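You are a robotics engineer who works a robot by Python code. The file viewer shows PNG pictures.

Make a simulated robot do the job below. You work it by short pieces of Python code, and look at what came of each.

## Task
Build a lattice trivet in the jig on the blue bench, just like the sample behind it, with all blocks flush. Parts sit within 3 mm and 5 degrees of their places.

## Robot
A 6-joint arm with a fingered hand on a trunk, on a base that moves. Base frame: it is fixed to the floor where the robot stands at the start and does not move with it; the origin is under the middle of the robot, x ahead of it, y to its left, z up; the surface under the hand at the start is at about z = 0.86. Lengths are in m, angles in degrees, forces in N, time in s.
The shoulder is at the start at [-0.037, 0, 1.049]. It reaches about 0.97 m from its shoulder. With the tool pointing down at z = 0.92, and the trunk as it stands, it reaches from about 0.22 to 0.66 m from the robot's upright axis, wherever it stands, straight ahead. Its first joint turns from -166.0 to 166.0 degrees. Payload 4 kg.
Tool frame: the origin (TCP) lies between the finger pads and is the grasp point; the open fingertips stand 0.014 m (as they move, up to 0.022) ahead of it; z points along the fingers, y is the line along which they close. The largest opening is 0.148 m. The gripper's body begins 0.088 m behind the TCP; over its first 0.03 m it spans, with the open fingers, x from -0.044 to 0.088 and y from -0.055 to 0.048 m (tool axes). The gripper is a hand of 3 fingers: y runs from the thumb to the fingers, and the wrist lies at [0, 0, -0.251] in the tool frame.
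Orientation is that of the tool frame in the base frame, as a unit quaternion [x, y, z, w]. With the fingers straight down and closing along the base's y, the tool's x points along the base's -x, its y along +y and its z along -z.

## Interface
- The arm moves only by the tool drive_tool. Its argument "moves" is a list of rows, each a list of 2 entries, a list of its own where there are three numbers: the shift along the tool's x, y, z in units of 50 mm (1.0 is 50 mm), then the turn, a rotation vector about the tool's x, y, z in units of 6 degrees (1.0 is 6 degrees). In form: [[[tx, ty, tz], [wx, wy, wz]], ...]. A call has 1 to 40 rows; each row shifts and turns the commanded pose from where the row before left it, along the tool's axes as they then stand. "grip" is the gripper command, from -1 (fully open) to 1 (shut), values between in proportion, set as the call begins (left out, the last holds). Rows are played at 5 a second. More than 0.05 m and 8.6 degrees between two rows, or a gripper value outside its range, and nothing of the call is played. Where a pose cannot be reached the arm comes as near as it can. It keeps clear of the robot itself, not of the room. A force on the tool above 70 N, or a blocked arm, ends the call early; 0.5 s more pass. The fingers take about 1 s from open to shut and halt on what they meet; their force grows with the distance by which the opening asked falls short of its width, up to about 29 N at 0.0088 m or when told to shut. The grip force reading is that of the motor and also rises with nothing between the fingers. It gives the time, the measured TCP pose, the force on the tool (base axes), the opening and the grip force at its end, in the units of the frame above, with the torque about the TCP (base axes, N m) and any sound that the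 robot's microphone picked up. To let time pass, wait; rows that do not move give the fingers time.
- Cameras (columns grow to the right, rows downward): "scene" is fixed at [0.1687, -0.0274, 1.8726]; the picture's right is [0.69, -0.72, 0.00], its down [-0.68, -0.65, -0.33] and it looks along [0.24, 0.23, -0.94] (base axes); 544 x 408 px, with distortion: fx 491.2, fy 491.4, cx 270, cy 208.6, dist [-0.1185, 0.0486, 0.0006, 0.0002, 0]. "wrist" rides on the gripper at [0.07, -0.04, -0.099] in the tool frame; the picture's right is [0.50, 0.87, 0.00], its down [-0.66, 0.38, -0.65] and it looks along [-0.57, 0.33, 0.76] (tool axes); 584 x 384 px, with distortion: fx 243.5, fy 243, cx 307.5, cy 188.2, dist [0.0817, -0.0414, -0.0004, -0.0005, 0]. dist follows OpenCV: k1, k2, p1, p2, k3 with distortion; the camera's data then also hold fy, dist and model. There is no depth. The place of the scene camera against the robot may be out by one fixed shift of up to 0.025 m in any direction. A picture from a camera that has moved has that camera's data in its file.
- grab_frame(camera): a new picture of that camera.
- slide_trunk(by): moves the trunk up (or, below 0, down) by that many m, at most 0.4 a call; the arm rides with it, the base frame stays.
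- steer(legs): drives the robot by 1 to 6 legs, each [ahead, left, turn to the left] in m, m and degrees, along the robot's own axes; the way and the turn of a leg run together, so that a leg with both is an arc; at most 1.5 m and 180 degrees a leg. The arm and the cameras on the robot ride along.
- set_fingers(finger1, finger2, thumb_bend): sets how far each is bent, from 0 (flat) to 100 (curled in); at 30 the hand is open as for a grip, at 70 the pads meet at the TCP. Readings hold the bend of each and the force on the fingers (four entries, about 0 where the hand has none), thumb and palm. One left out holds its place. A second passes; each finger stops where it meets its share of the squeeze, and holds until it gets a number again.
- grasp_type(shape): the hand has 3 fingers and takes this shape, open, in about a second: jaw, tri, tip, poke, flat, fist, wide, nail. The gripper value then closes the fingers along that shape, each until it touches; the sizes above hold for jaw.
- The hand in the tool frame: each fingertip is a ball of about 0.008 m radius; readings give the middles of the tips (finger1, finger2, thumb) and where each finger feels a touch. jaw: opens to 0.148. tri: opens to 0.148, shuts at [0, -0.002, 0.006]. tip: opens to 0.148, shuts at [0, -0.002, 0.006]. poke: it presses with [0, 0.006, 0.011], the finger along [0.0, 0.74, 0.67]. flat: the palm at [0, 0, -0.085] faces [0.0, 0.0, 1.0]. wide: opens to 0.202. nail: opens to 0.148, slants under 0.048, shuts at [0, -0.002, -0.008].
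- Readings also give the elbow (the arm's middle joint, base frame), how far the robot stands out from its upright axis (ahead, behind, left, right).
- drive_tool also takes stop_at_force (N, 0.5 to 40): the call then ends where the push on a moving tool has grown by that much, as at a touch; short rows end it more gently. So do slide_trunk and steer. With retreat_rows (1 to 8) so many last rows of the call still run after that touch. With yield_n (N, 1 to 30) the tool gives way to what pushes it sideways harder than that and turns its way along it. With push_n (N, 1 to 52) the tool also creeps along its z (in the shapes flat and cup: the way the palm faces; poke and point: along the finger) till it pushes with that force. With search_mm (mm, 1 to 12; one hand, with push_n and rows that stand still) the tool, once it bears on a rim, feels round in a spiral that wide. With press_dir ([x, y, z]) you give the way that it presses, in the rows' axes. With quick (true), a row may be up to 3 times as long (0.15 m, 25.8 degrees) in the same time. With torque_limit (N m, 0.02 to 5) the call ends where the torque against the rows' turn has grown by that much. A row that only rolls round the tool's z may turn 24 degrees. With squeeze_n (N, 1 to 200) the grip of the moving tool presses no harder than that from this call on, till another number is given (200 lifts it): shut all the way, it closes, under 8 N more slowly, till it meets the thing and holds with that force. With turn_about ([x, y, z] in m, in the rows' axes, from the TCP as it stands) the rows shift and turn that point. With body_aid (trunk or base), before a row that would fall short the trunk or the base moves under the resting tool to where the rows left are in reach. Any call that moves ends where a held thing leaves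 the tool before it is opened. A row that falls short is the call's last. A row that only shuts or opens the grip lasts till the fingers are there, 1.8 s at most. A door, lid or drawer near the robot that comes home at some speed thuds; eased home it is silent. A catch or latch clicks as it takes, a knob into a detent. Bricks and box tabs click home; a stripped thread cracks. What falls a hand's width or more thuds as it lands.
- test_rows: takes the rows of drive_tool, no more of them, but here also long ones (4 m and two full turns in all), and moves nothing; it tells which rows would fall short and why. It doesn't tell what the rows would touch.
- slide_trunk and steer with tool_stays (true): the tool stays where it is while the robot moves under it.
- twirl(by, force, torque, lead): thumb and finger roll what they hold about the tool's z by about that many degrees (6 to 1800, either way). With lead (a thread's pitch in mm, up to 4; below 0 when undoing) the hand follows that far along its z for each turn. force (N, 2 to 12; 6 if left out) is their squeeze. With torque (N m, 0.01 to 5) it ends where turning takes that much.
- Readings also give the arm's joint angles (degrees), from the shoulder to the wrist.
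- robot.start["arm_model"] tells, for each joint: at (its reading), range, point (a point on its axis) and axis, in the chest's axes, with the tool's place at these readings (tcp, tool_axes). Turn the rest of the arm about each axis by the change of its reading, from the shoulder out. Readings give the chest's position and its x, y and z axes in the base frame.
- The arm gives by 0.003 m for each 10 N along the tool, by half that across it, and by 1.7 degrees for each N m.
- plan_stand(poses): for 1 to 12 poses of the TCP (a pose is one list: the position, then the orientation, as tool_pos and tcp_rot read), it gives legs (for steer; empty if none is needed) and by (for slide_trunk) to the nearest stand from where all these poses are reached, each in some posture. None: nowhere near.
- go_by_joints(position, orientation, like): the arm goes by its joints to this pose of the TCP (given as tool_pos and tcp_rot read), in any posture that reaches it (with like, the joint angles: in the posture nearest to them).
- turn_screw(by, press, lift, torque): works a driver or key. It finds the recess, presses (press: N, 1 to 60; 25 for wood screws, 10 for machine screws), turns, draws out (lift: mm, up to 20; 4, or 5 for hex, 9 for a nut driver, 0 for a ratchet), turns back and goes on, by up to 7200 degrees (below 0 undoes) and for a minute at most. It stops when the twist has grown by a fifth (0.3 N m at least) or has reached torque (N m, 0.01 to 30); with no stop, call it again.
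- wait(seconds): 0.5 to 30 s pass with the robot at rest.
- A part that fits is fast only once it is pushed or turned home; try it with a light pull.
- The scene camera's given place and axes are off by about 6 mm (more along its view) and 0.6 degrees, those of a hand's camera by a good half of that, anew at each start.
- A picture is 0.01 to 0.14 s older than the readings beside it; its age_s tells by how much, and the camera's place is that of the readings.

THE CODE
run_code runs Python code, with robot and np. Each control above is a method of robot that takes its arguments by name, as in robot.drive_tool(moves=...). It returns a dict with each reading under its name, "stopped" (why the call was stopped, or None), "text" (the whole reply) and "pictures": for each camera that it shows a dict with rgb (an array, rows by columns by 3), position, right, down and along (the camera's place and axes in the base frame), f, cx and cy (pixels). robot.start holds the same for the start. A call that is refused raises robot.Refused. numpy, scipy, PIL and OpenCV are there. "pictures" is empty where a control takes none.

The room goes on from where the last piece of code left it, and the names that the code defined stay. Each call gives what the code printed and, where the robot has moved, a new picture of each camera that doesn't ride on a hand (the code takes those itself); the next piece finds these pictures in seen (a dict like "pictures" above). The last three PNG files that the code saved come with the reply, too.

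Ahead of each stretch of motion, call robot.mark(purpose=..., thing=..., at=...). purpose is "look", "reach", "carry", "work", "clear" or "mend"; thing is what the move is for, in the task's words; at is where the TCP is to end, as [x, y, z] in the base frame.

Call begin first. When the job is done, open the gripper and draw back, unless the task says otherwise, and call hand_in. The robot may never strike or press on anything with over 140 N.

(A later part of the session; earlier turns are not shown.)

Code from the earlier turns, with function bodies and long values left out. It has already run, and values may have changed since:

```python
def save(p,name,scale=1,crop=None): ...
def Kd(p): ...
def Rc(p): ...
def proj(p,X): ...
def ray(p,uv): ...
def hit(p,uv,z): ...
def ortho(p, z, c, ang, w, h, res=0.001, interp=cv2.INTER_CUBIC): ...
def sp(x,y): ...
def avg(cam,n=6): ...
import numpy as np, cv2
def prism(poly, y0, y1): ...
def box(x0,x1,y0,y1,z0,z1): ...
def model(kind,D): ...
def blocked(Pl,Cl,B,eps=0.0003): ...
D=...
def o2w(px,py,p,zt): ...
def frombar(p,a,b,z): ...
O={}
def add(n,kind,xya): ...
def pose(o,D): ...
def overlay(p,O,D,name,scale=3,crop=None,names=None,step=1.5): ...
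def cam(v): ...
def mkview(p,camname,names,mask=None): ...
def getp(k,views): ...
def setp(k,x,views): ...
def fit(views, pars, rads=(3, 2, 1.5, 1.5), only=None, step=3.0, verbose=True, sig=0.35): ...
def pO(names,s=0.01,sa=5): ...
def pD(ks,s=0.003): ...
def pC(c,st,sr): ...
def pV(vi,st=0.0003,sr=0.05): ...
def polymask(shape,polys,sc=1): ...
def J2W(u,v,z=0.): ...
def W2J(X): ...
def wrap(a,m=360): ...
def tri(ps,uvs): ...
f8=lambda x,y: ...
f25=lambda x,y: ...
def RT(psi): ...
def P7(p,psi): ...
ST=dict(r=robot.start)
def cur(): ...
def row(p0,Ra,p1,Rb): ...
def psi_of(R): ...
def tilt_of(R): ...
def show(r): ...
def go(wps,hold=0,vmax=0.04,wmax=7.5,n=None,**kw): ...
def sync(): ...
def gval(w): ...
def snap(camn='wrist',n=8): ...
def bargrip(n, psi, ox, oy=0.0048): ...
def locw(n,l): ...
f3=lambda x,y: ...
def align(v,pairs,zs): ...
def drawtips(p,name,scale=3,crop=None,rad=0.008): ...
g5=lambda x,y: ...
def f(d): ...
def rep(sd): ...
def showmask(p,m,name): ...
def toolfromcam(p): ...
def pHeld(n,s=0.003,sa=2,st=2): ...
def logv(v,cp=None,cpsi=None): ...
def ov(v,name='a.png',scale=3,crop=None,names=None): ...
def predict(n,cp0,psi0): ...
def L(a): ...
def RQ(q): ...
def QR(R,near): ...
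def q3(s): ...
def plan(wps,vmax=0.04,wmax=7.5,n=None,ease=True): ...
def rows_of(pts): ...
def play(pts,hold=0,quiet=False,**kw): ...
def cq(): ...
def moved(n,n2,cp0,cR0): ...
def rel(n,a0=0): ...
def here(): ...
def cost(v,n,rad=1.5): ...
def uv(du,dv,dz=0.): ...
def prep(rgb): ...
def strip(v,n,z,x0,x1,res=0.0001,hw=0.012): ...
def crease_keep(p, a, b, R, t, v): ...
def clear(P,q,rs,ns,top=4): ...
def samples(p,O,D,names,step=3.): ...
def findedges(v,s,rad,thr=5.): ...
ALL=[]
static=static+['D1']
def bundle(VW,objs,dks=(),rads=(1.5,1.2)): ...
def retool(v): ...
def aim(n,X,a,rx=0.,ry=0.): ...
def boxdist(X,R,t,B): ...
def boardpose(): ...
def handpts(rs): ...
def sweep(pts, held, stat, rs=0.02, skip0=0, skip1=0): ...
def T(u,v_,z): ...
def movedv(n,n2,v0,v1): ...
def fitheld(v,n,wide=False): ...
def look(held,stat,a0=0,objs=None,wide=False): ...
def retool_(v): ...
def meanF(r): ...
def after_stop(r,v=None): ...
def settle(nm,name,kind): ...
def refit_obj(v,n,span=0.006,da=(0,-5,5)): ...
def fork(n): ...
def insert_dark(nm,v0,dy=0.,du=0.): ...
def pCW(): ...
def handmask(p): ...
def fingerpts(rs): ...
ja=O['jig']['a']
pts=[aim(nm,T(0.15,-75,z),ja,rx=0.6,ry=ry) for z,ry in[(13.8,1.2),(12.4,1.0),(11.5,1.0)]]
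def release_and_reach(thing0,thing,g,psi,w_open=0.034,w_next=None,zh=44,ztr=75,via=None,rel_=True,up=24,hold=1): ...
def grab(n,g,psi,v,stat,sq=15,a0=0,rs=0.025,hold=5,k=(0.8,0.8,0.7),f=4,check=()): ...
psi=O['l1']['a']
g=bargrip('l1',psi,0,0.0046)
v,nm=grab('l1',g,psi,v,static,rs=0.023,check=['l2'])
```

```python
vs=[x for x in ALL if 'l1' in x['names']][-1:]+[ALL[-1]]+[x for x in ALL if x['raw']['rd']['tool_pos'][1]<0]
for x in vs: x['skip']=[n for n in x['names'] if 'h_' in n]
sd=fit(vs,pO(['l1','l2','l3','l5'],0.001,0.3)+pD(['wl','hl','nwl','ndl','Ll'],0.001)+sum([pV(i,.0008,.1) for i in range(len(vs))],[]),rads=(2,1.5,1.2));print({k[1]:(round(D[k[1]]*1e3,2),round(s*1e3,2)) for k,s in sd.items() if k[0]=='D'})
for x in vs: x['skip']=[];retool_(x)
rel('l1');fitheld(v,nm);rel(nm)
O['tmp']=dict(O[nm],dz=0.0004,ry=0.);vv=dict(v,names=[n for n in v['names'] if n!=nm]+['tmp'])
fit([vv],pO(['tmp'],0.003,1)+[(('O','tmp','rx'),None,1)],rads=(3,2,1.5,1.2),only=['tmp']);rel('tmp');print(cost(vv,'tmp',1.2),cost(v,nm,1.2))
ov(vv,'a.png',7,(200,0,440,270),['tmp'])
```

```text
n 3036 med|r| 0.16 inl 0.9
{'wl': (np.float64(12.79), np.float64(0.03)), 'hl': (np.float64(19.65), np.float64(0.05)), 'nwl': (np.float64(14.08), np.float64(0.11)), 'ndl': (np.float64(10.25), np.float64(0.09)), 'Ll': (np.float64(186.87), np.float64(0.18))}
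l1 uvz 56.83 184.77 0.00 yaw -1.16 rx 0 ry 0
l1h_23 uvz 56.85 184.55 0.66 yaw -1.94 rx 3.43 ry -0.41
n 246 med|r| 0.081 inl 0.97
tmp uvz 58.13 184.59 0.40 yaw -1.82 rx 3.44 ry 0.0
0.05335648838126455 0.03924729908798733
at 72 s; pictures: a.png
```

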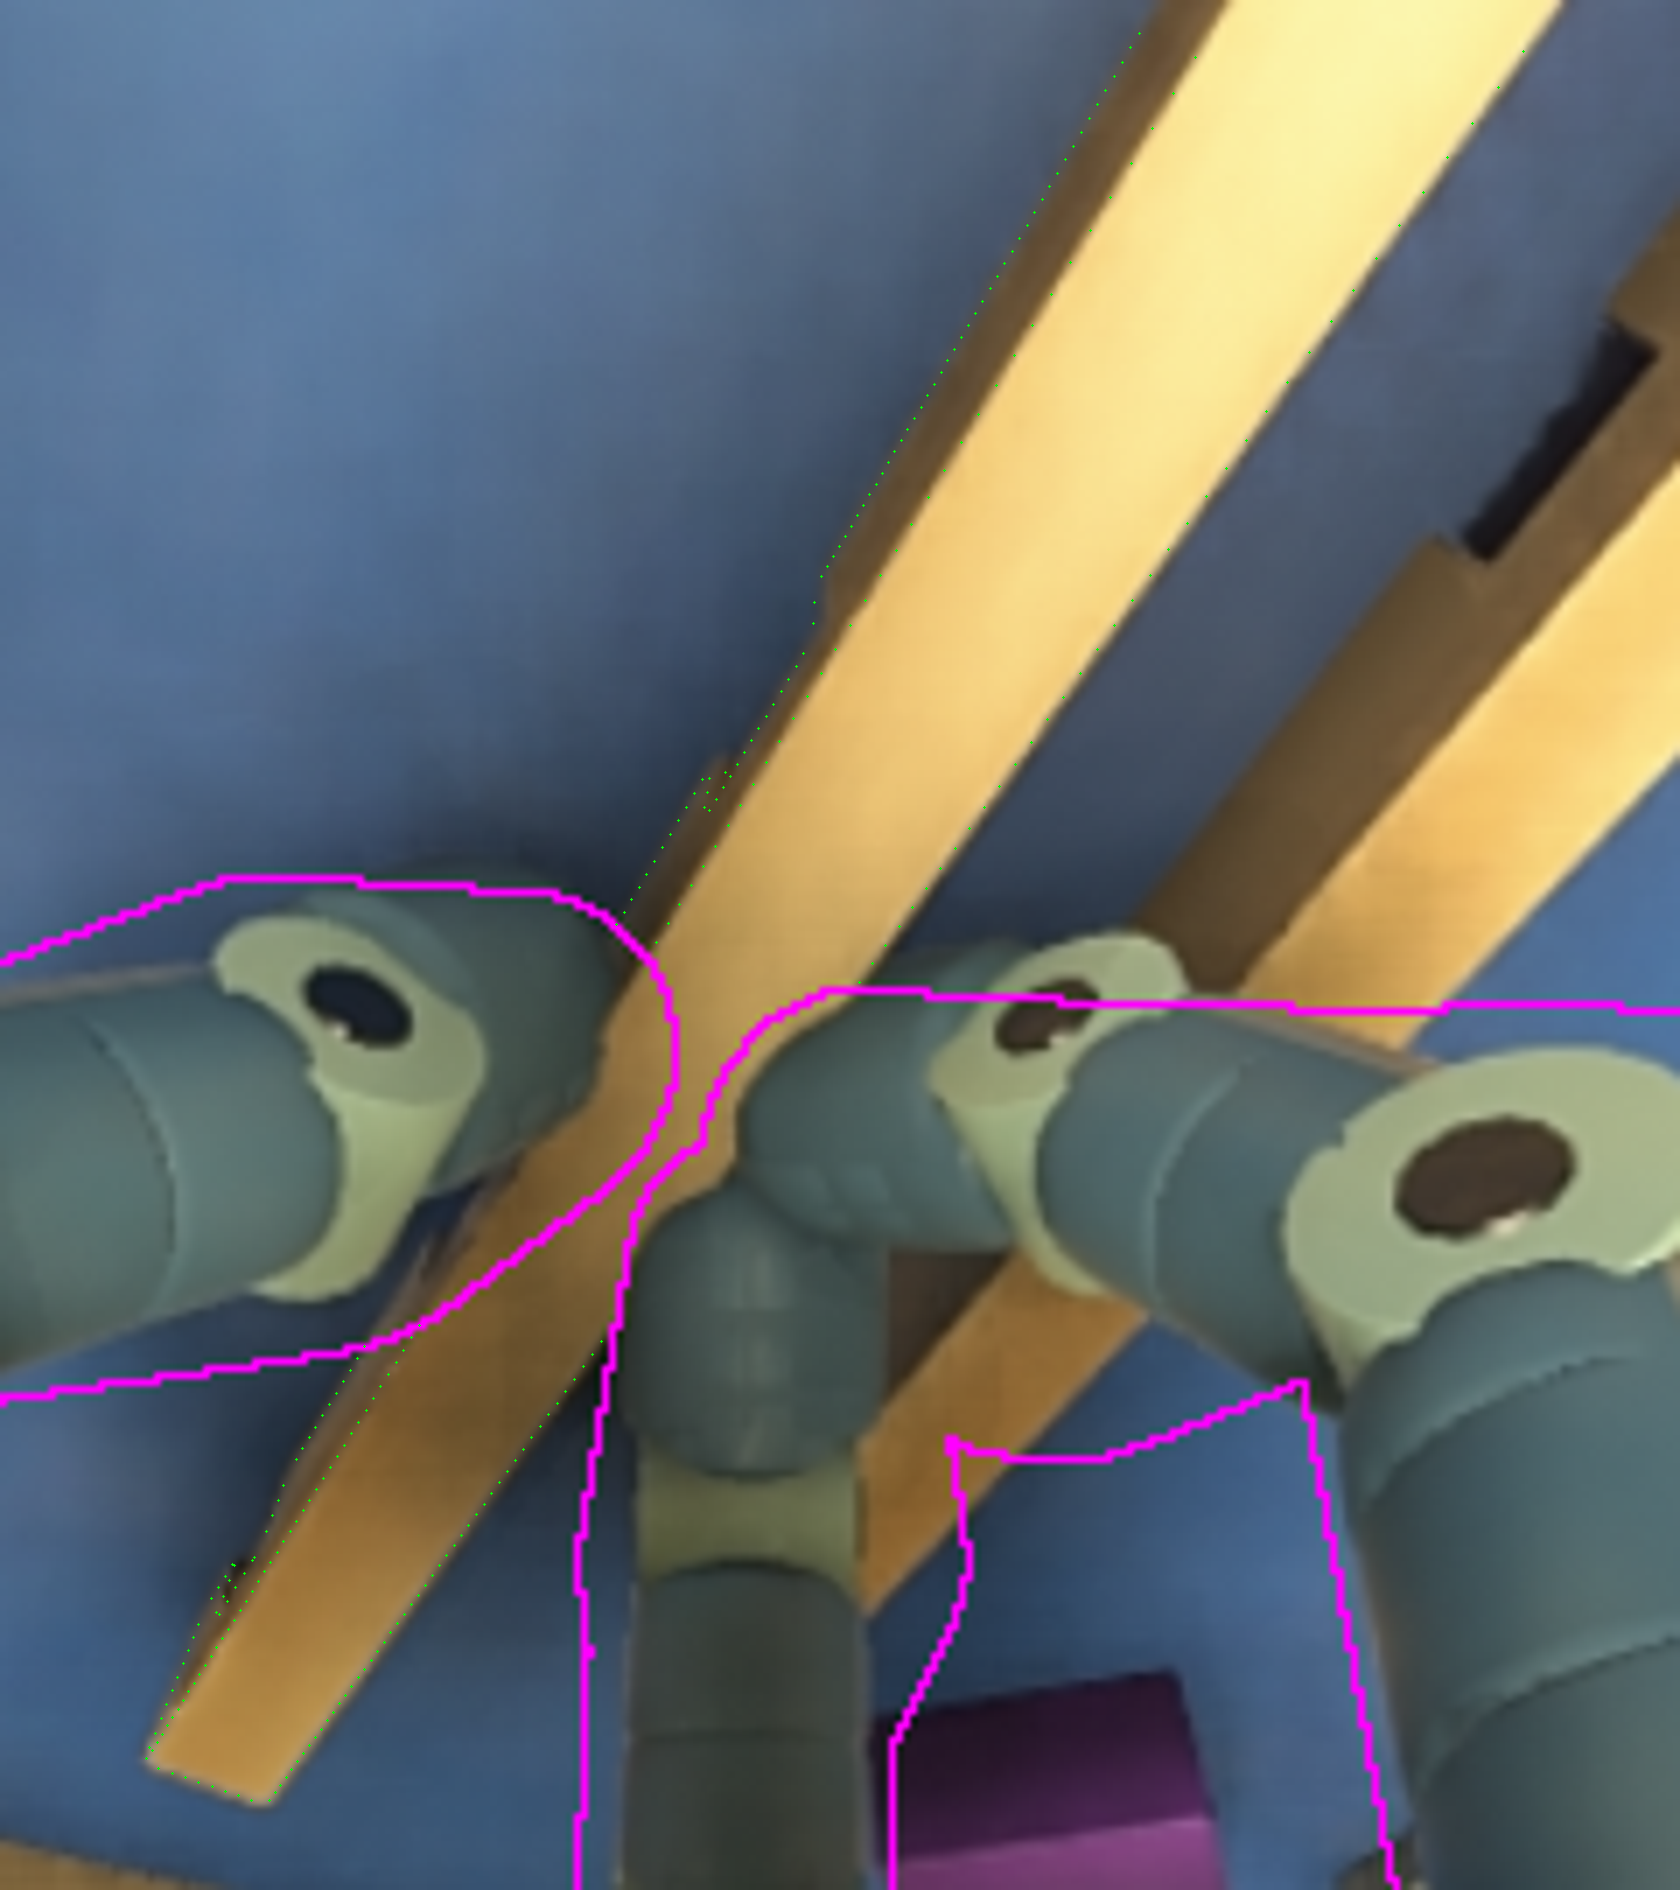

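```python
def carry_to(nm,X,a,rx,ry,thing,ztr=72,via=None,zfin=13,ff=(0,0,0),minc=8):
    h=here();q=cq();P_,q_=aim(nm,X,a,rx=rx,ry=ry);P_=P_+uv(*ff)*1e-3
    u0=W2J(h[0])*1e3;u1=W2J(P_)*1e3;d=(u1-u0)[:2];n_=np.linalg.norm(d);e=d/n_
    wps=[(T(u0[0],u0[1],u0[2]+24),q),(T(*(u0[:2]+e*min(30,n_*.2)),ztr-4),q+(q_-q)*0.12),(T(*(u1[:2]-e*min(25,n_*.2)),max(ztr-2,u1[2]+12)),q+(q_-q)*0.92),(T(*(u1[:2]-e*2),u1[2]+6),q_),(P_,q_)]
    if via: wps[2:2]=[(T(a_,b_,ztr),q+(q_-q)*f_) for a_,b_,f_ in via]
    pts=plan(wps,wmax=8.3);sw_=sweep(pts,nm,static,skip0=1,skip1=1);print(len(pts),sw_,np.round(q,1),np.round(q_,1))
    t_=robot.test_rows(moves=rows_of(pts)[0])['text']
    if sw_[0][0]<minc or 'every row' not in t_: print('NOT MOVED',t_);return None
    robot.mark(purpose='carry',thing=thing,at=L(P_-[0,0,zfin*1e-3]))
    return play(pts,hold=1)
ja=O['jig']['a']
r=carry_to(nm,T(-50,0,37),ja+90,1.0,0,'light bar',ztr=76,zfin=25,minc=6)
if r: v,nm=look(nm,static,a0=90,objs=['D1','D2','D3','D4']);ov(v,'a.png',2.5)
```

```text
15 [(6.8, 'l2', 1), (14.6, 'D4', 13), (14.7, 'D1', 13), (14.7, 'D2', 13)] [-68.3   0.    0. ] [23.6 -2.4 -0.6]
t 75.3 stop None p [0.3182 0.1771 0.9162] uvz [-55.   -2.   54.3] psi 23.68 tilt [ 0.74 -2.42] F [0.1, 0.1, -0.6] M [0.02, 0.0, 0.01] w 0.0148 ff 14.7
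   err mm [-1.3  -0.78 -2.49] deg [-0.03 -0.17  0.06] j [-29.9, 6.9, 0.0, 121.9, -11.1, 43.3, -76.0] tips [[5.0, 5.7, 3.5], [-5.8, 6.5, 3.2], [0.3, -16.8, 5.5]] fF [0.0, 0.0, 0.0, 0.0, 14.3, 0.1]
n 1574 med|r| 0.185 inl 0.9
 vis-cmd uvz mm [ 0.24 -1.37 -1.06] deg [ 0.09 -0.21  0.09]
 cost 0.054 l1h_24 uvz -49.70 -1.10 36.30 yaw -0.16 rx 0.81 ry -0.22
 in hand [-0.8 -4.5 19.7]
D1 uvz 0.14 75.15 11.78 yaw 0.01 rx 0 ry 0
D2 uvz 0.33 24.83 11.79 yaw 0.06 rx 0 ry 0
D3 uvz 0.24 -25.12 11.79 yaw 0.1 rx 0 ry 0
D4 uvz -0.03 -73.79 11.82 yaw 0.81 rx 0 ry 0
at 75 s; pictures: scene, a.png
```

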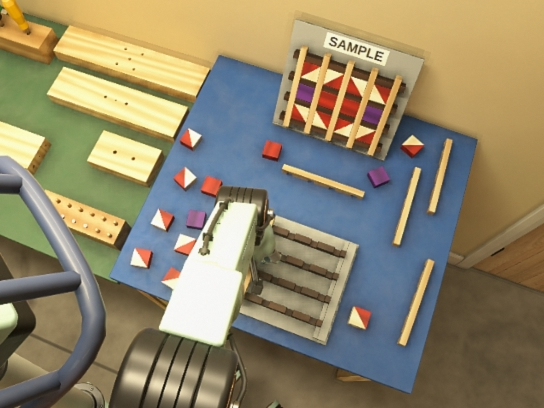

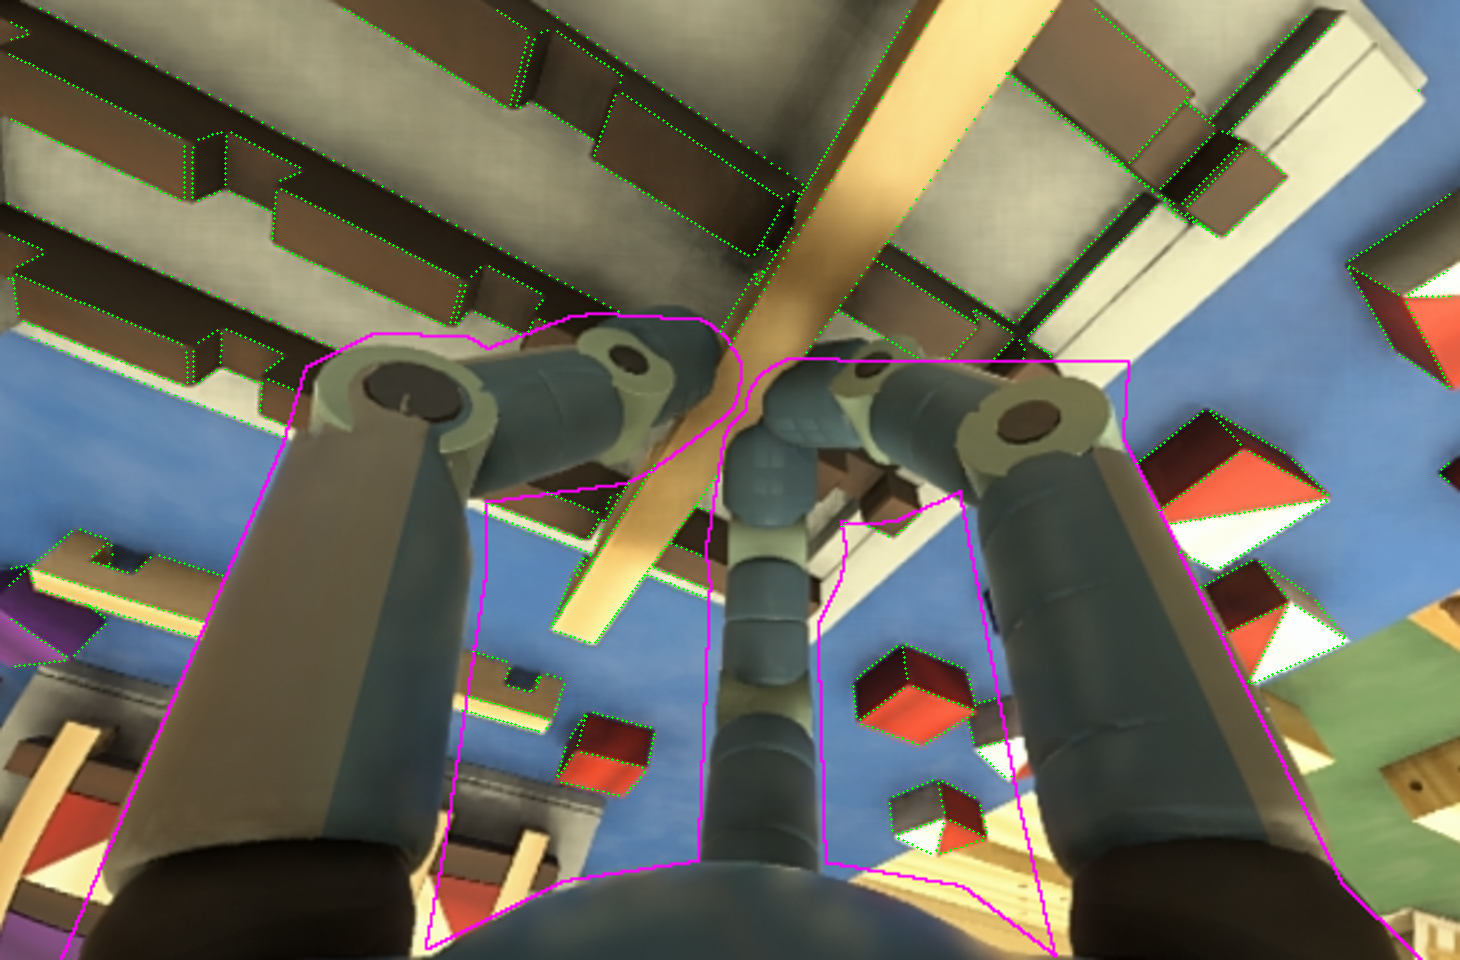

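```python
def setJ(n,u,v_,a):
    X=T(u,v_,0);O[n].update(x=X[0],y=X[1],a=O['jig']['a']+a)
setJ('D4',-0.05,-74.9,0)
def insert_light(nm,u0,f=10,dv=0.):
    z0=O[nm]['dz']*1e3
    pts=[aim(nm,T(u0+0.17,dv,z),O['jig']['a']+90.03,rx=0.5,ry=0) for z in(z0-3,28,23,20.5,17.5,14.5,12.5,11.6)]
    return play(pts,hold=1,stop_at_force=f)
r=insert_light(nm,-50)
v,nm=look(nm,static,a0=90);ov(v,'a.png',2.5)
```

```text
t 77.3 stop None p [0.3195 0.1781 0.8961] uvz [-55.5  -0.5  34.2] psi 23.54 tilt [ 0.89 -2.04] F [-1.0, -1.5, 8.4] M [0.15, -0.13, 0.02] w 0.015 ff 15.2
   err mm [-0.97 -0.46  2.14] deg [ 0.73 -0.41 -0.26] j [-29.6, 9.5, 0.0, 122.9, -11.7, 39.4, -75.3] tips [[5.9, 6.2, 2.6], [-4.4, 5.9, 2.1], [0.3, -16.8, 5.5]] fF [0.0, 0.0, 0.0, 0.1, 15.2, 0.0]
n 1555 med|r| 0.256 inl 0.84
 vis-cmd uvz mm [-0.18 -1.42  1.26] deg [ 0.73 -0.54 -0.22]
 cost 0.08 l1h_25 uvz -50.28 -0.07 13.68 yaw -0.0 rx 1.07 ry -0.57
 in hand [-0.6 -4.6 19.9]
at 77 s; pictures: scene, a.png
```

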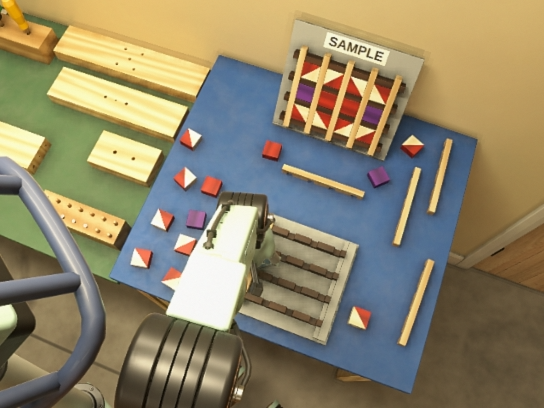

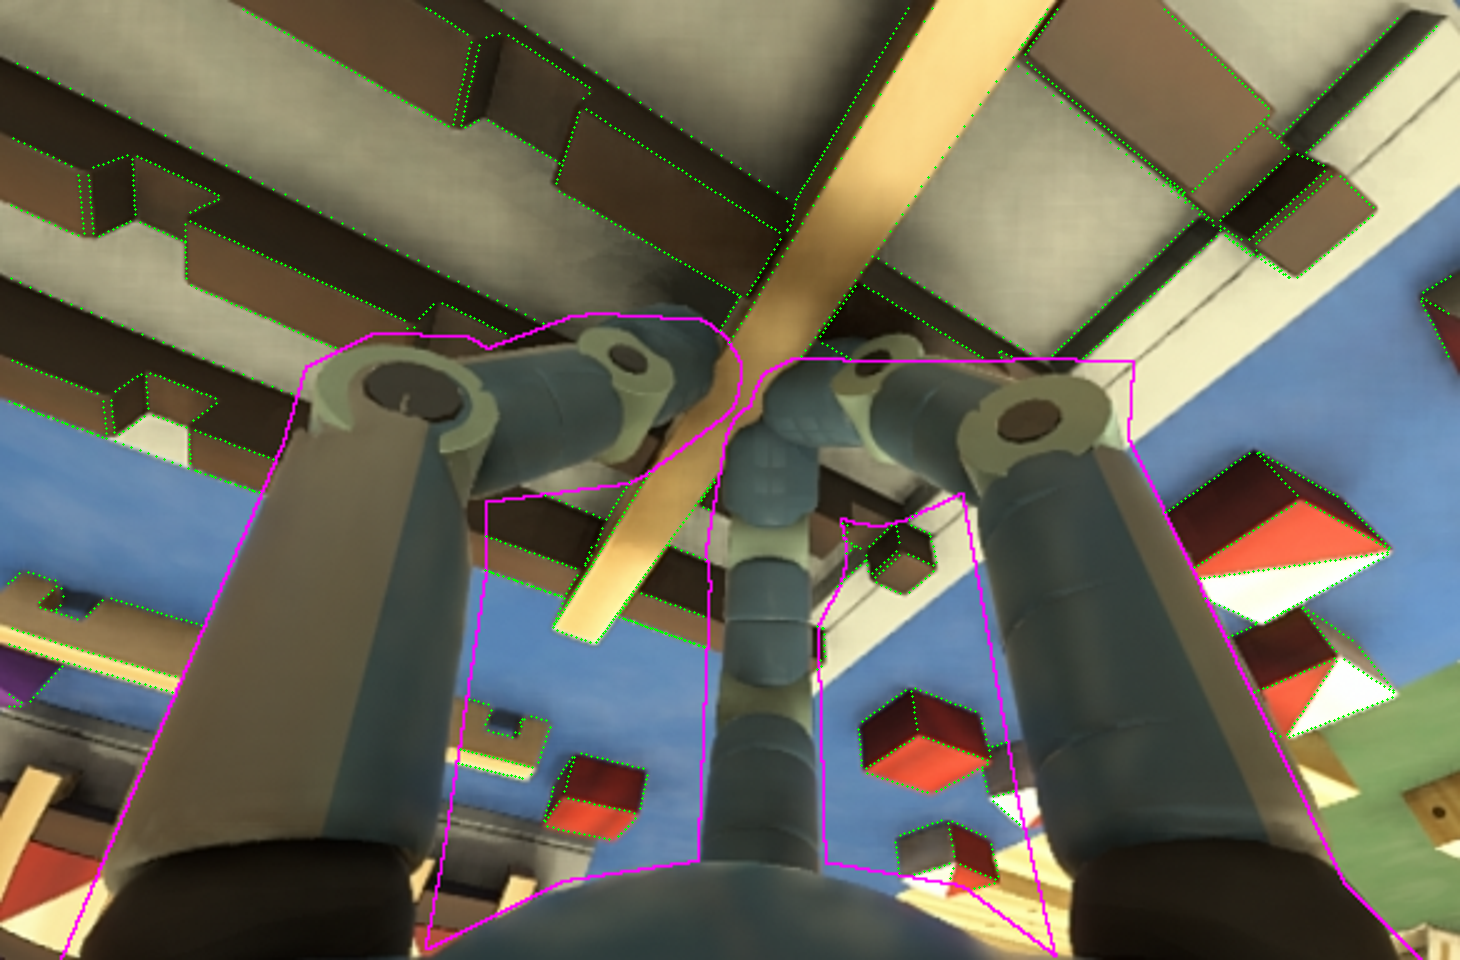

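```python
def release_light():
    h=here();q=cq()
    robot.mark(purpose='clear',thing='light bar',at=L(h[0]+[0,0,0.025]))
    r=robot.set_fingers(thumb_bend=59);ST['r']=r;show(r)
    return r
r=release_light();print(r['text'])
v,nm=look(nm,static,a0=90)
```

```text
t 78.5 stop None p [0.3182 0.1823 0.8935] uvz [-59.8  -0.   31.6] psi 23.54 tilt [ 0.89 -2.04] F [-4.9, 7.7, 5.1] M [0.17, -0.02, 0.01] w 0.0178 ff 0.1
   err mm [-2.27  3.74 -0.46] deg [ 0.73 -0.41 -0.26] j [-29.8, 9.6, 0.0, 122.8, -11.5, 39.3, -75.2] tips [[6.4, 3.5, 2.1], [-5.2, 3.0, 2.3], [0.2, -29.1, 5.3]] fF [0.0, 0.0, 0.1, 0.1, 0.0, 0.0]
clock: 78.5
tool_pos: [0.3182, 0.1823, 0.8935]
tcp_rot: [-0.204, 0.979, -0.019, 0.004]
wrist_force: [-4.9, 7.7, 5.1]
mean force: [-4.03, 5.3, 5.44]
moment: [0.17, -0.02, 0.01]
gripper_width: 0.0178
finger_force: 0.1
shape: fingers
bend: [72.0, 72.0, 58.0]
finger forces: [0.0, 0.0, 0.1, 0.1, 0.0, 0.0]
fingertips: [[0.0064, 0.0035, 0.0021], [-0.0052, 0.003, 0.0023], [0.0002, -0.0291, 0.0053]]
joint angles: [-29.8, 9.6, 0.0, 122.8, -11.5, 39.3, -75.2]
elbow: [0.115, 0.0482, 1.3915]
trunk travel left (down, up): [-0.2, 0.117]
robot x, y, heading: [0.0004, 0.0035, -0.1]
stands out: [0.376, 0.309, 0.345, 0.26]
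chest position: [-0.0676, -0.0003, 1.0525]
chest axes: [[0.984, 0.0, -0.1783], [-0.0001, 1.0, -0.0006], [0.1783, 0.0006, 0.984]]
n 1529 med|r| 0.257 inl 0.84
 vis-cmd uvz mm [-3.19 -0.95  0.37] deg [ 0.85 -0.47 -0.22]
 cost 0.065 l1h_26 uvz -49.96 -0.05 13.89 yaw -0.08 rx 1.57 ry -0.5
 in hand [-0.1 -8.  18.9]
at 78 s; pictures: scene
```

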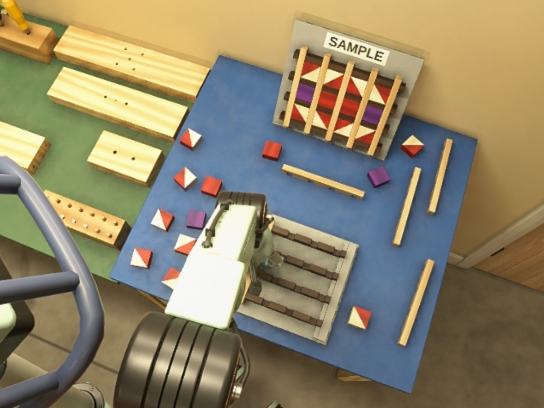

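```python
h=here();q=cq()
r=play([(h[0]+uv(-0.0045,0,0.0008),q),(h[0]+uv(-0.0078,0,0.0025),q)],hold=2);print(meanF(r))
O[nm+'x']=dict(O[nm]);v,nm=look(nm+'x',static,a0=90,wide=True);ov(v,'a.png',2.5)
```

```text
t 79.3 stop None p [0.3191 0.1857 0.8942] uvz [-62.6   2.1  32.3] psi 23.55 tilt [ 0.74 -2.42] F [-2.2, 2.8, -0.5] M [0.03, 0.02, 0.0] w 0.0142 ff 0.0
   err mm [ 1.66 -0.05 -2.26] deg [ 0.35 -0.26 -0.27] j [-30.7, 9.8, 0.0, 122.4, -11.8, 40.0, -74.2] tips [[6.0, 0.6, 0.7], [-5.5, -0.7, 0.6], [-0.1, -28.3, 6.1]] fF [0.1, 0.1, 0.1, 0.1, 0.0, 0.1]
['mean force: [-1.64, 2.88, -0.69]']
n 1549 med|r| 0.322 inl 0.74
 vis-cmd uvz mm [ 0.52 -0.6  -1.38] deg [ 0.57 -0.33 -0.25]
 cost 0.025 l1h_27 uvz -51.29 0.15 14.58 yaw -0.1 rx 6.1 ry -0.5
 in hand [ -0.  -10.7  19.1]
at 79 s; pictures: scene, a.png
```

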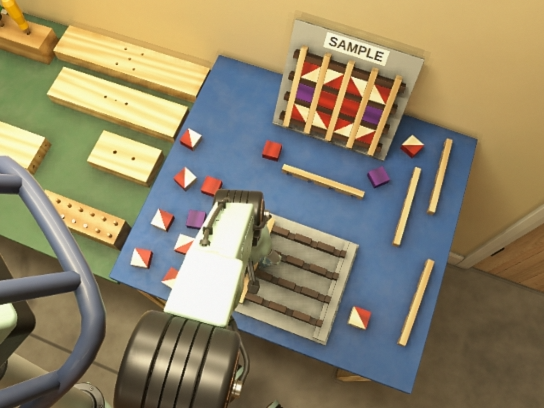

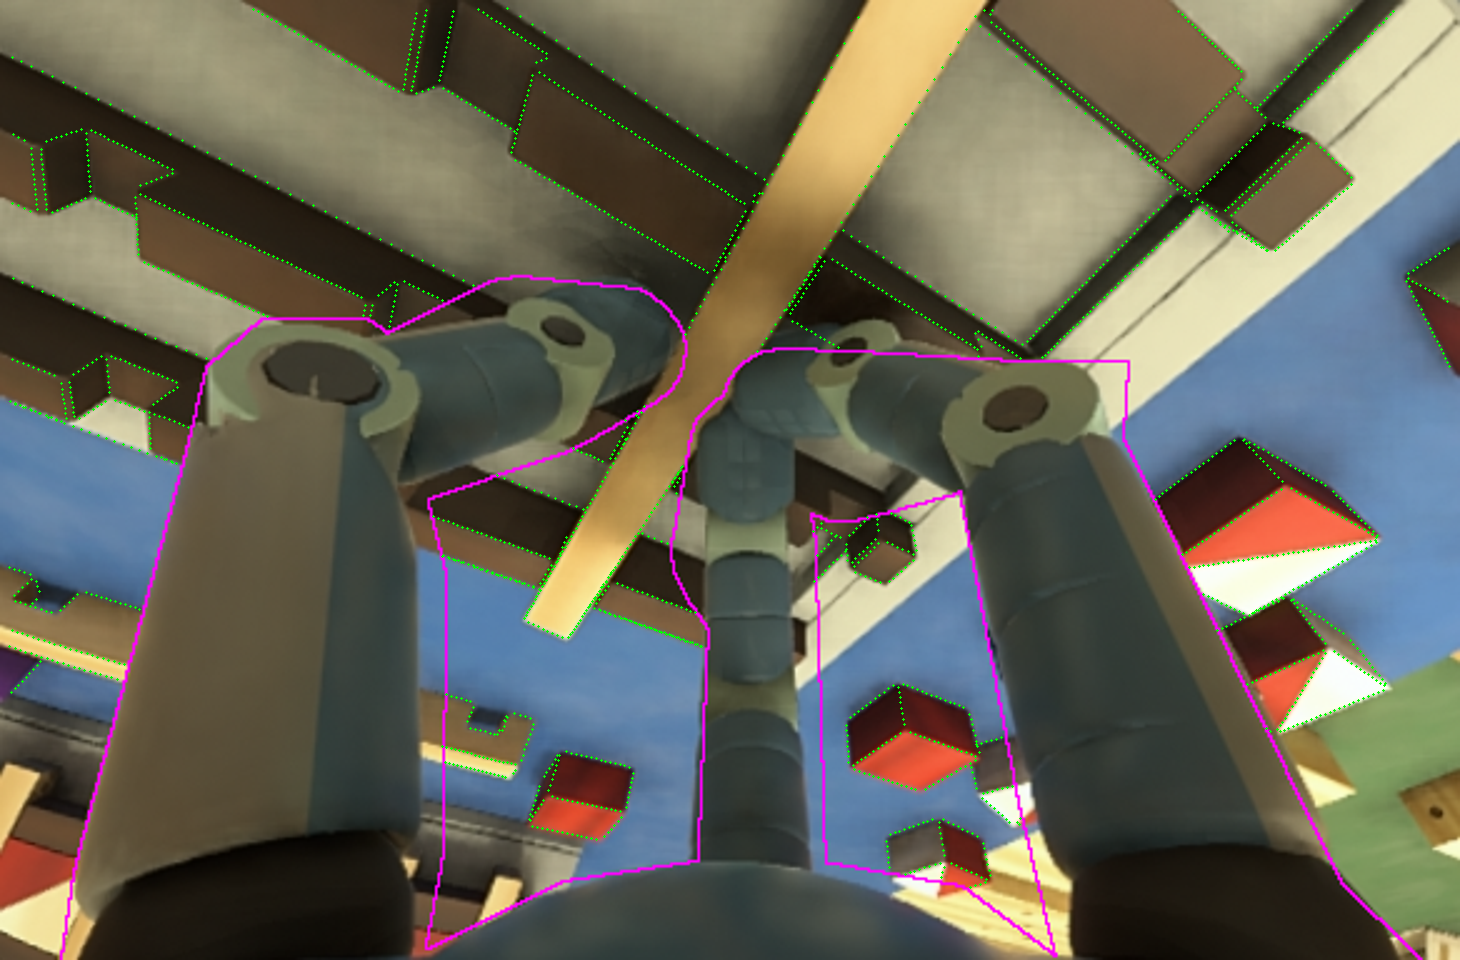

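```python
r=robot.set_fingers(finger1=70.5,finger2=70.5,thumb_bend=56);ST['r']=r;show(r);print(meanF(r))
O[nm+'x']=dict(O[nm]);v,nm=look(nm+'x',static,a0=90,wide=True);ov(v,'a.png',2.5)
```

```text
t 80.6 stop None p [0.3179 0.1839 0.897 ] uvz [-61.4   0.3  35.1] psi 23.55 tilt [ 0.74 -2.42] F [-0.6, -3.1, 5.1] M [0.08, -0.02, 0.01] w 0.0239 ff 3.9
   err mm [ 0.46 -1.85  0.54] deg [ 0.35 -0.26 -0.27] j [-30.6, 9.6, 0.0, 122.4, -11.8, 40.2, -74.3] tips [[8.0, 3.9, 6.1], [-5.2, 4.9, 5.5], [0.4, -34.4, 6.4]] fF [0.0, 7.4, 0.0, 0.1, 0.1, 0.0]
['mean force: [-0.68, -0.65, 2.65]']
n 1548 med|r| 0.293 inl 0.71
 vis-cmd uvz mm [ 2.18 -0.98  0.48] deg [ 0.56 -0.26 -0.19]
 cost 0.022 l1h_28 uvz -52.39 2.55 9.83 yaw -0.03 rx 6.98 ry -0.23
 in hand [-2.9 -7.7 25.6]
at 81 s; pictures: scene, a.png
```

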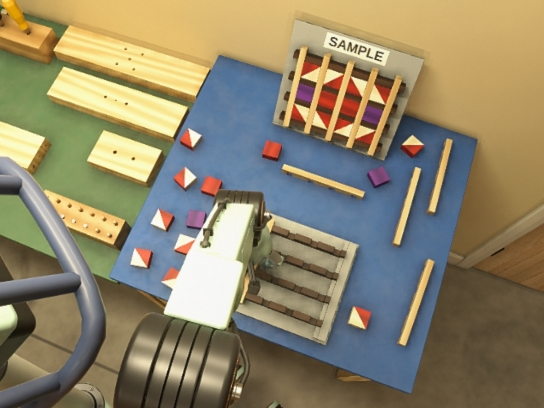

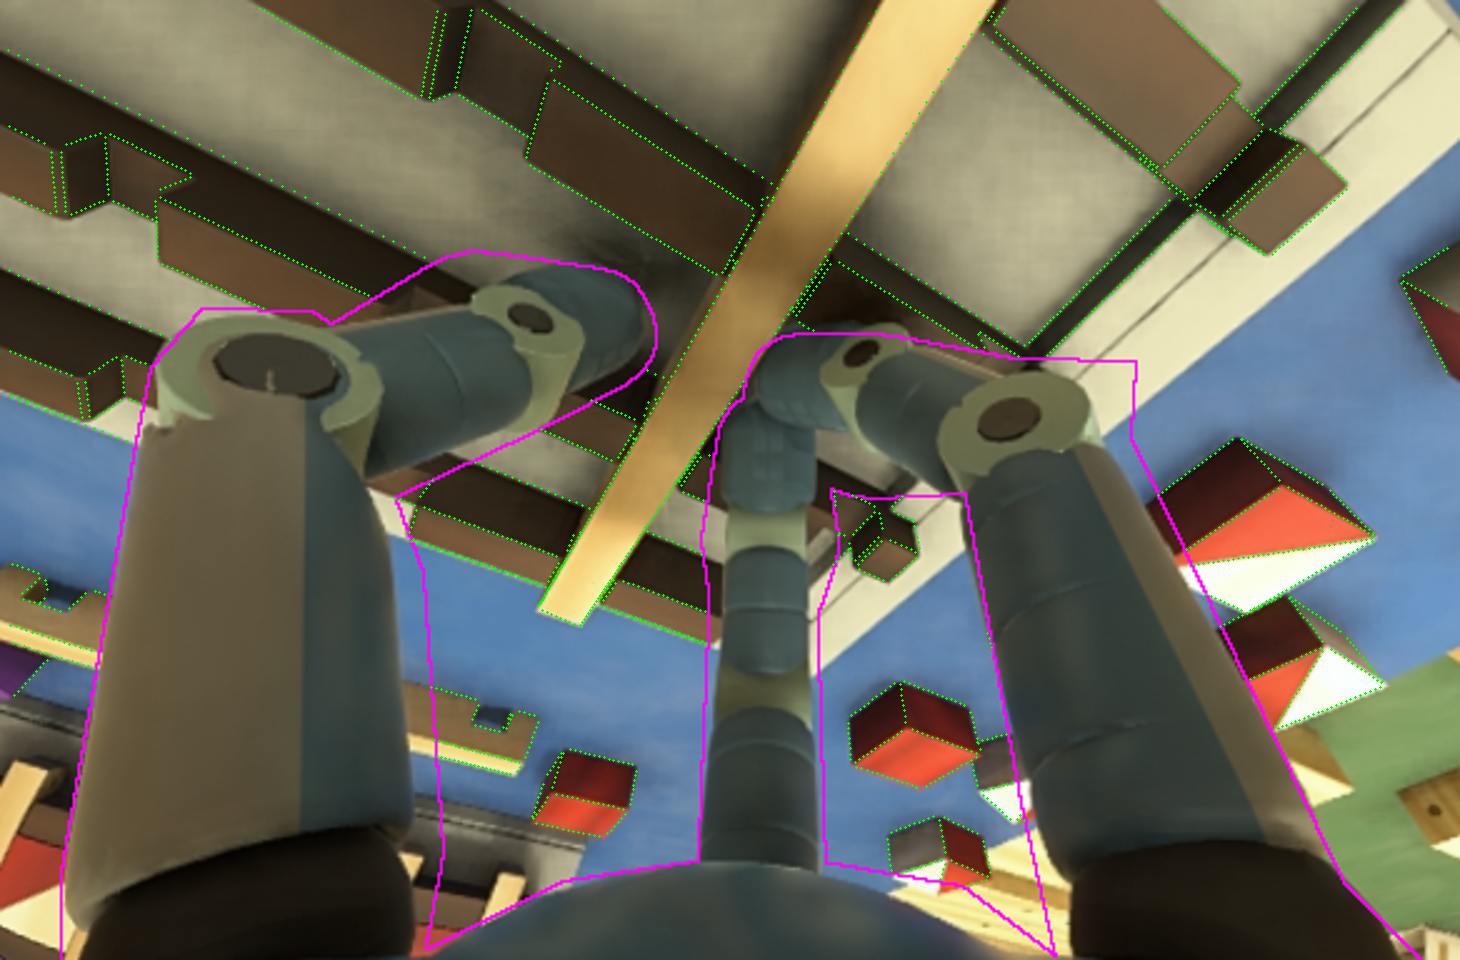

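```python
h=here();q=cq()
r=play([(h[0]+uv(-0.0005,0,0.004),q),(h[0]+uv(0,0,0.014),q),(h[0]+uv(0.001,0.002,0.024),q)])
O['L1']=dict(kind='light',x=0,y=0,a=0,dz=D['tp']);setJ('L1',-49.8,0,90);static.append('L1')
v,_=look(None,static)
def checkflush(v,n,a0):
    O['tmp']=dict(O[n],rx=0.,ry=0.);vv=dict(v,names=[m for m in v['names'] if m!=n]+['tmp'])
    fit([vv],pHeld('tmp',0.001,0.5,0.7),rads=(2.5,2,1.5,1.2),only=['tmp'],verbose=False);print('cost',round(cost(vv,'tmp',1.2),3),n,end=' ');rel('tmp',a0)
checkflush(v,'L1',90)
fit([v],pO(['D1','D2','D3','L1'],0.0005,0.1),rads=(2,1.5,1.2),only=['D1','D2','D3','L1'])
for n in('D1','D2','D3','L1'):rel(n)
ov(v,'a.png',2.5);save(v['raw'],'b.png',6,(230,0,480,180))
```

```text
t 81.9 stop None p [0.3194 0.1842 0.9195] uvz [-61.1   1.8  57.6] psi 23.55 tilt [ 0.74 -2.42] F [-0.6, -0.1, 0.1] M [0.02, 0.0, -0.03] w 0.0238 ff 0.2
   err mm [-0.27 -1.4  -0.96] deg [ 0.35 -0.26 -0.27] j [-30.7, 7.2, 0.0, 121.0, -11.0, 44.0, -75.3] tips [[7.6, 4.1, 5.2], [-14.5, 8.9, 8.7], [0.4, -34.4, 6.4]] fF [0.0, 0.0, 0.0, 0.0, 0.0, 0.0]
n 1809 med|r| 0.21 inl 0.86
 vis-cmd uvz mm [ 1.95 -1.01 -0.36] deg [ 0.49 -0.29 -0.23]
cost 0.078 L1 tmp uvz -49.82 0.24 11.37 yaw -0.05 rx -0.15 ry -0.23
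n 926 med|r| 0.154 inl 0.93
D1 uvz 0.36 75.20 11.78 yaw -0.06 rx 0 ry 0
D2 uvz 0.00 24.94 11.79 yaw 0.01 rx 0 ry 0
D3 uvz 0.02 -25.15 11.79 yaw 0.02 rx 0 ry 0
L1 uvz -49.79 0.08 11.82 yaw 90.0 rx 0 ry 0
at 82 s; pictures: scene, a.png, b.png
```

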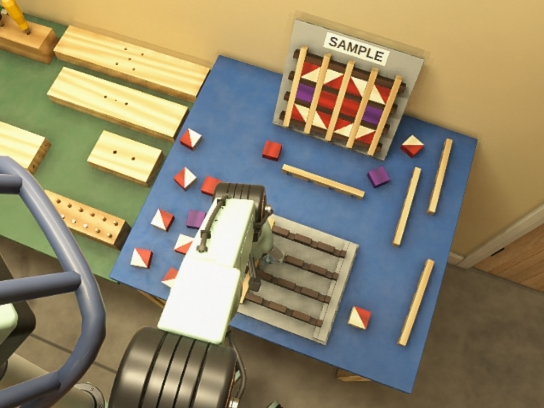

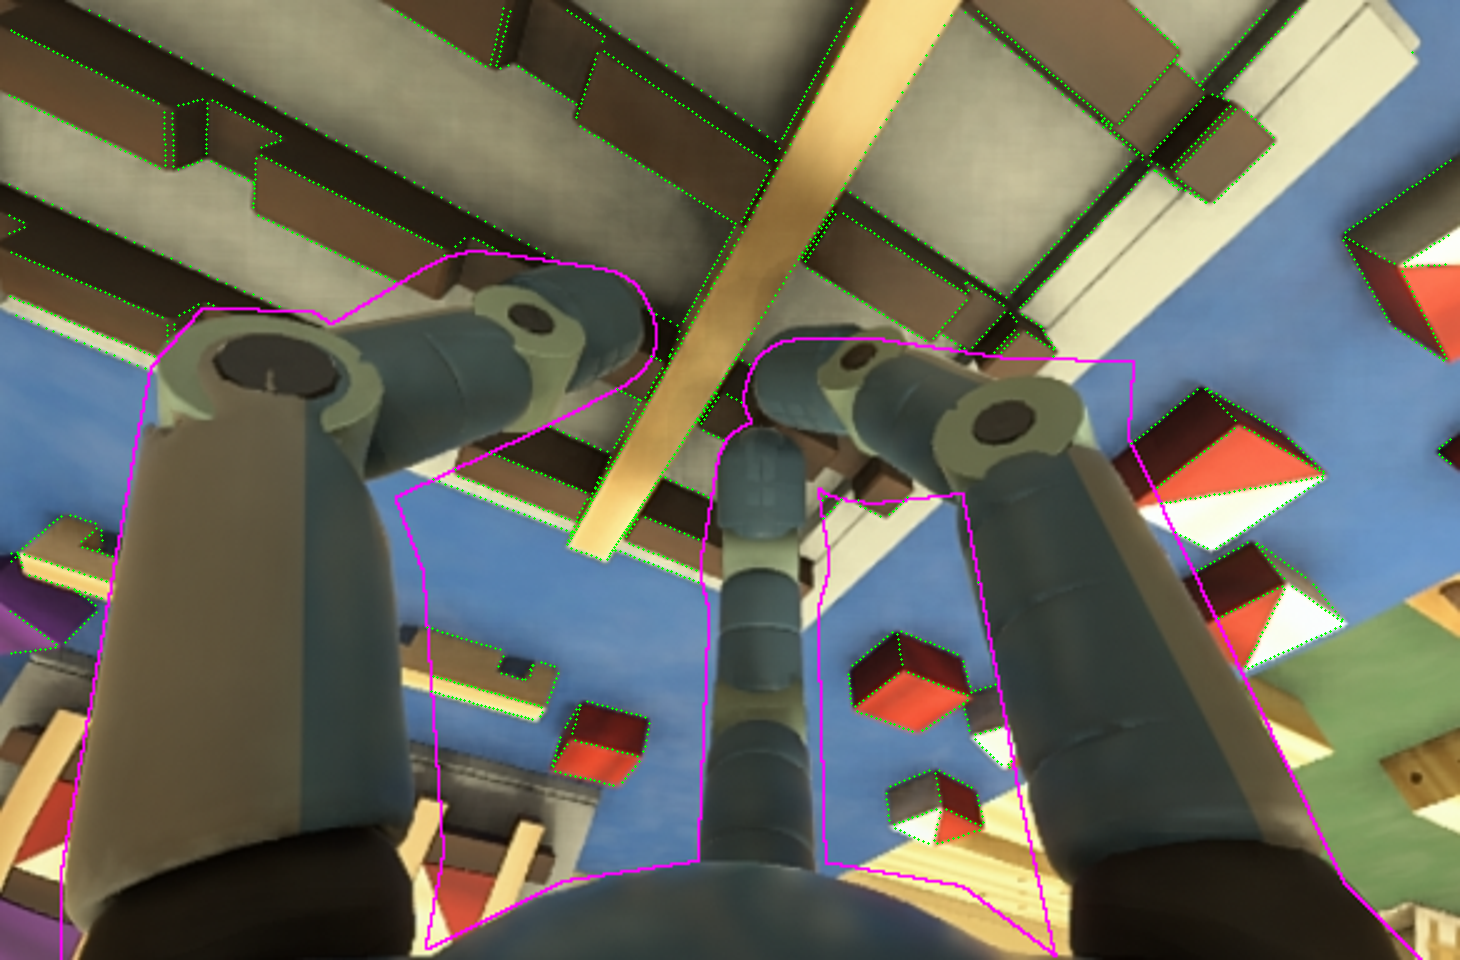

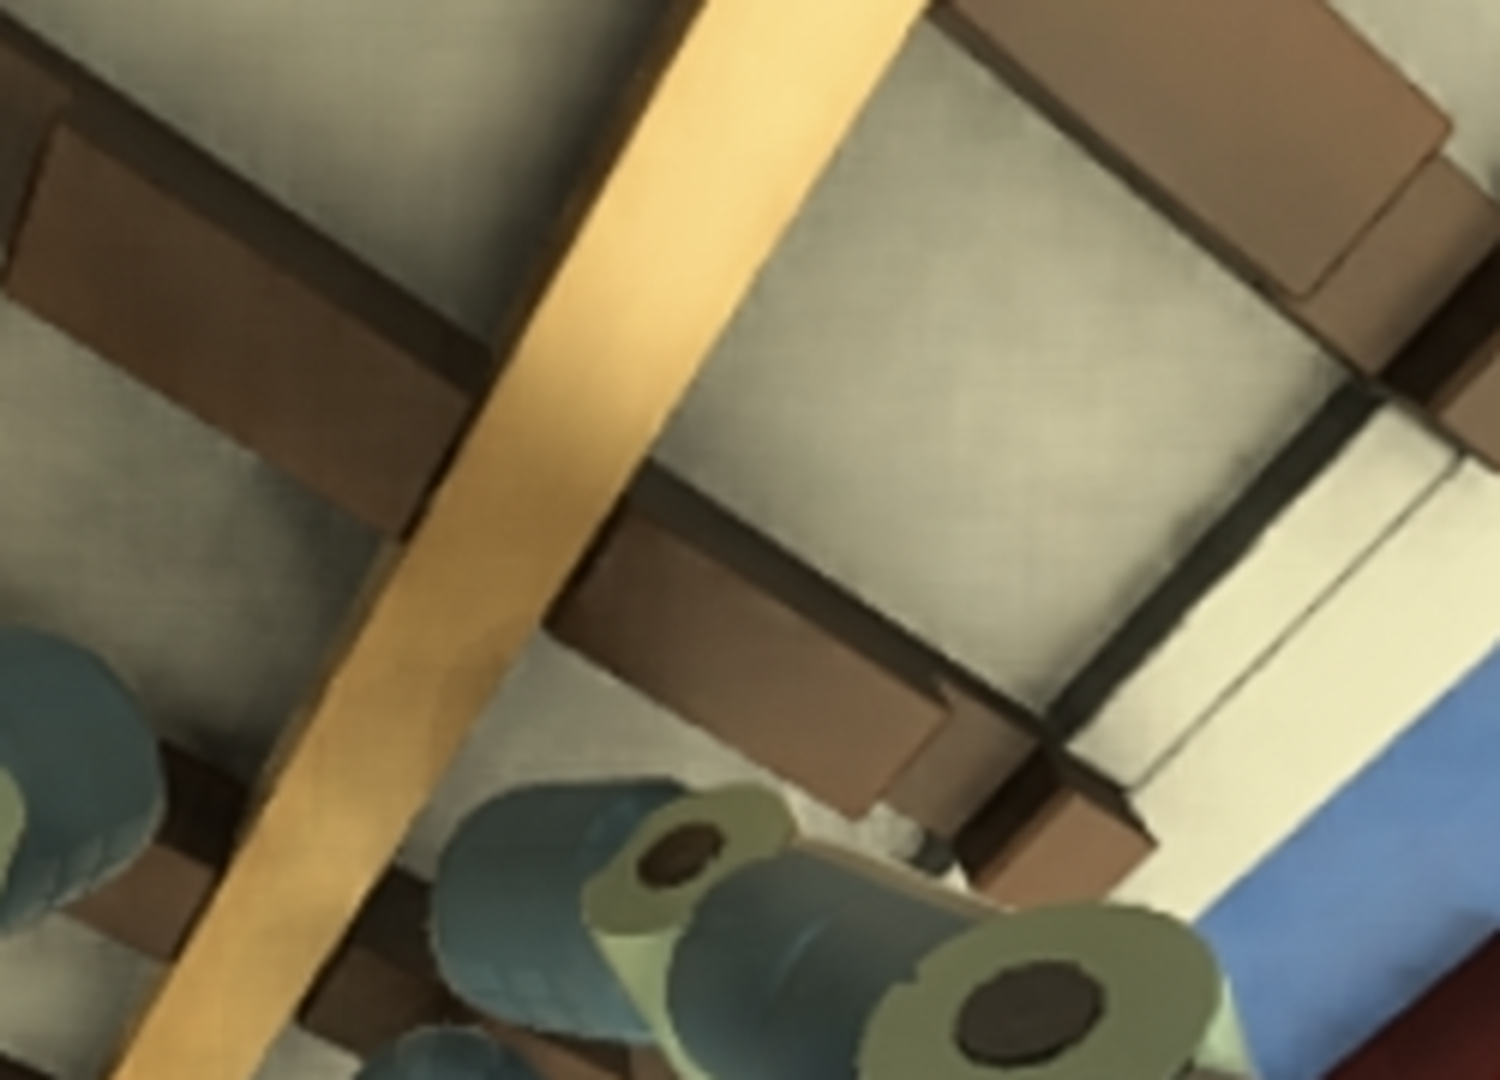

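```python
psi=O['l2']['a'];g=bargrip('l2',psi,0,0.0052);g[2]=D['zt']+0.0205
r=release_and_reach(None,'light bar',g,psi,w_next=0.034,zh=40,rel_=False,ztr=76)
v,_=look(None,static,objs=['l2']);ov(v,'a.png',2.5)
psi=O['l2']['a'];g=bargrip('l2',psi,0,0.0052);g[2]=D['zt']+0.0205
if np.abs(v['err']).max()<0.004 and ST['r']['gripper_width']>0.031:
    v,nm=grab('l2',g,psi,v,static);ov(v,'b.png',2.5)
```

```text
14 [(10.3, 'l2', 13), (22.3, 'D2', 2), (22.4, 'L1', 2), (23.9, 'D1', 5)]
t 85.3 stop None p [0.5572 0.1933 0.903 ] uvz [ 22.8 224.5  41.1] psi -67.25 tilt [0.35 0.32] F [-0.2, -0.4, -0.4] M [-0.01, 0.02, -0.02] w 0.0354 ff 0.0
   err mm [ 0.52 -1.12  1.13] deg [ 0.32 -0.35 -0.12] j [-18.8, 37.1, 0.0, 70.3, -3.6, 62.5, -2.5] tips [[21.9, 11.9, 6.3], [-21.7, 12.9, 5.8], [-0.1, -25.1, 6.4]] fF [0.1, 0.0, 0.1, 0.1, 0.0, 0.1]
n 749 med|r| 0.153 inl 0.91
 vis-cmd uvz mm [-0.1   0.68  1.72] deg [ 0.3  -0.3  -0.18]
l2 uvz 21.51 219.24 0.00 yaw 0.03 rx 0 ry 0
clear [(3.3, 'l2', 0), (53.5, 'p2', 1), (69.3, 'r2', 0)]
t 86.5 stop None p [0.5566 0.1938 0.8819] uvz [ 22.1 224.1  20. ] psi -67.16 tilt [0.35 0.32] F [-0.2, 0.2, 0.0] M [-0.02, 0.03, -0.02] w 0.0354 ff 0.0
   err mm [ 0.42 -0.4   0.73] deg [ 0.32 -0.35 -0.04] j [-18.8, 38.2, 0.0, 71.7, -3.7, 60.0, -2.4] tips [[21.9, 11.9, 6.3], [-21.7, 12.9, 5.8], [-0.1, -25.1, 6.4]] fF [0.0, 0.0, 0.1, 0.0, 0.1, 0.1]
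t 88.5 stop None p [0.5571 0.195  0.8822] uvz [ 21.2 225.1  20.3] psi -67.16 tilt [0.35 0.32] F [-0.4, -0.1, 0.2] M [-0.02, -0.02, 0.0] w 0.0154 ff 15.4
   err mm [0.92 0.8  1.03] deg [ 0.32 -0.35 -0.04] j [-18.8, 38.2, 0.0, 71.7, -3.7, 59.9, -2.4] tips [[6.2, 6.0, 3.3], [-5.8, 5.7, 4.3], [0.3, -18.1, 5.2]] fF [12.1, 12.5, 0.0, 0.0, 15.5, 0.1]
['mean force: [-0.09, -0.13, 0.06]', 'touch: [[0.0036, 0.0015, 0.004], [-0.0032, 0.0027, 0.0056], [0.0008, -0.013, 0.0037]]']
n 418 med|r| 0.207 inl 0.89
 vis-cmd uvz mm [-1.84 -0.14  1.39] deg [ 0.33 -0.26 -0.15]
 cost 0.068 l2h_29 uvz 19.70 218.75 1.64 yaw -0.23 rx 3.37 ry -0.2
 in hand [-0.  -5.1 19. ]
at 89 s; pictures: scene, a.png, b.png
```

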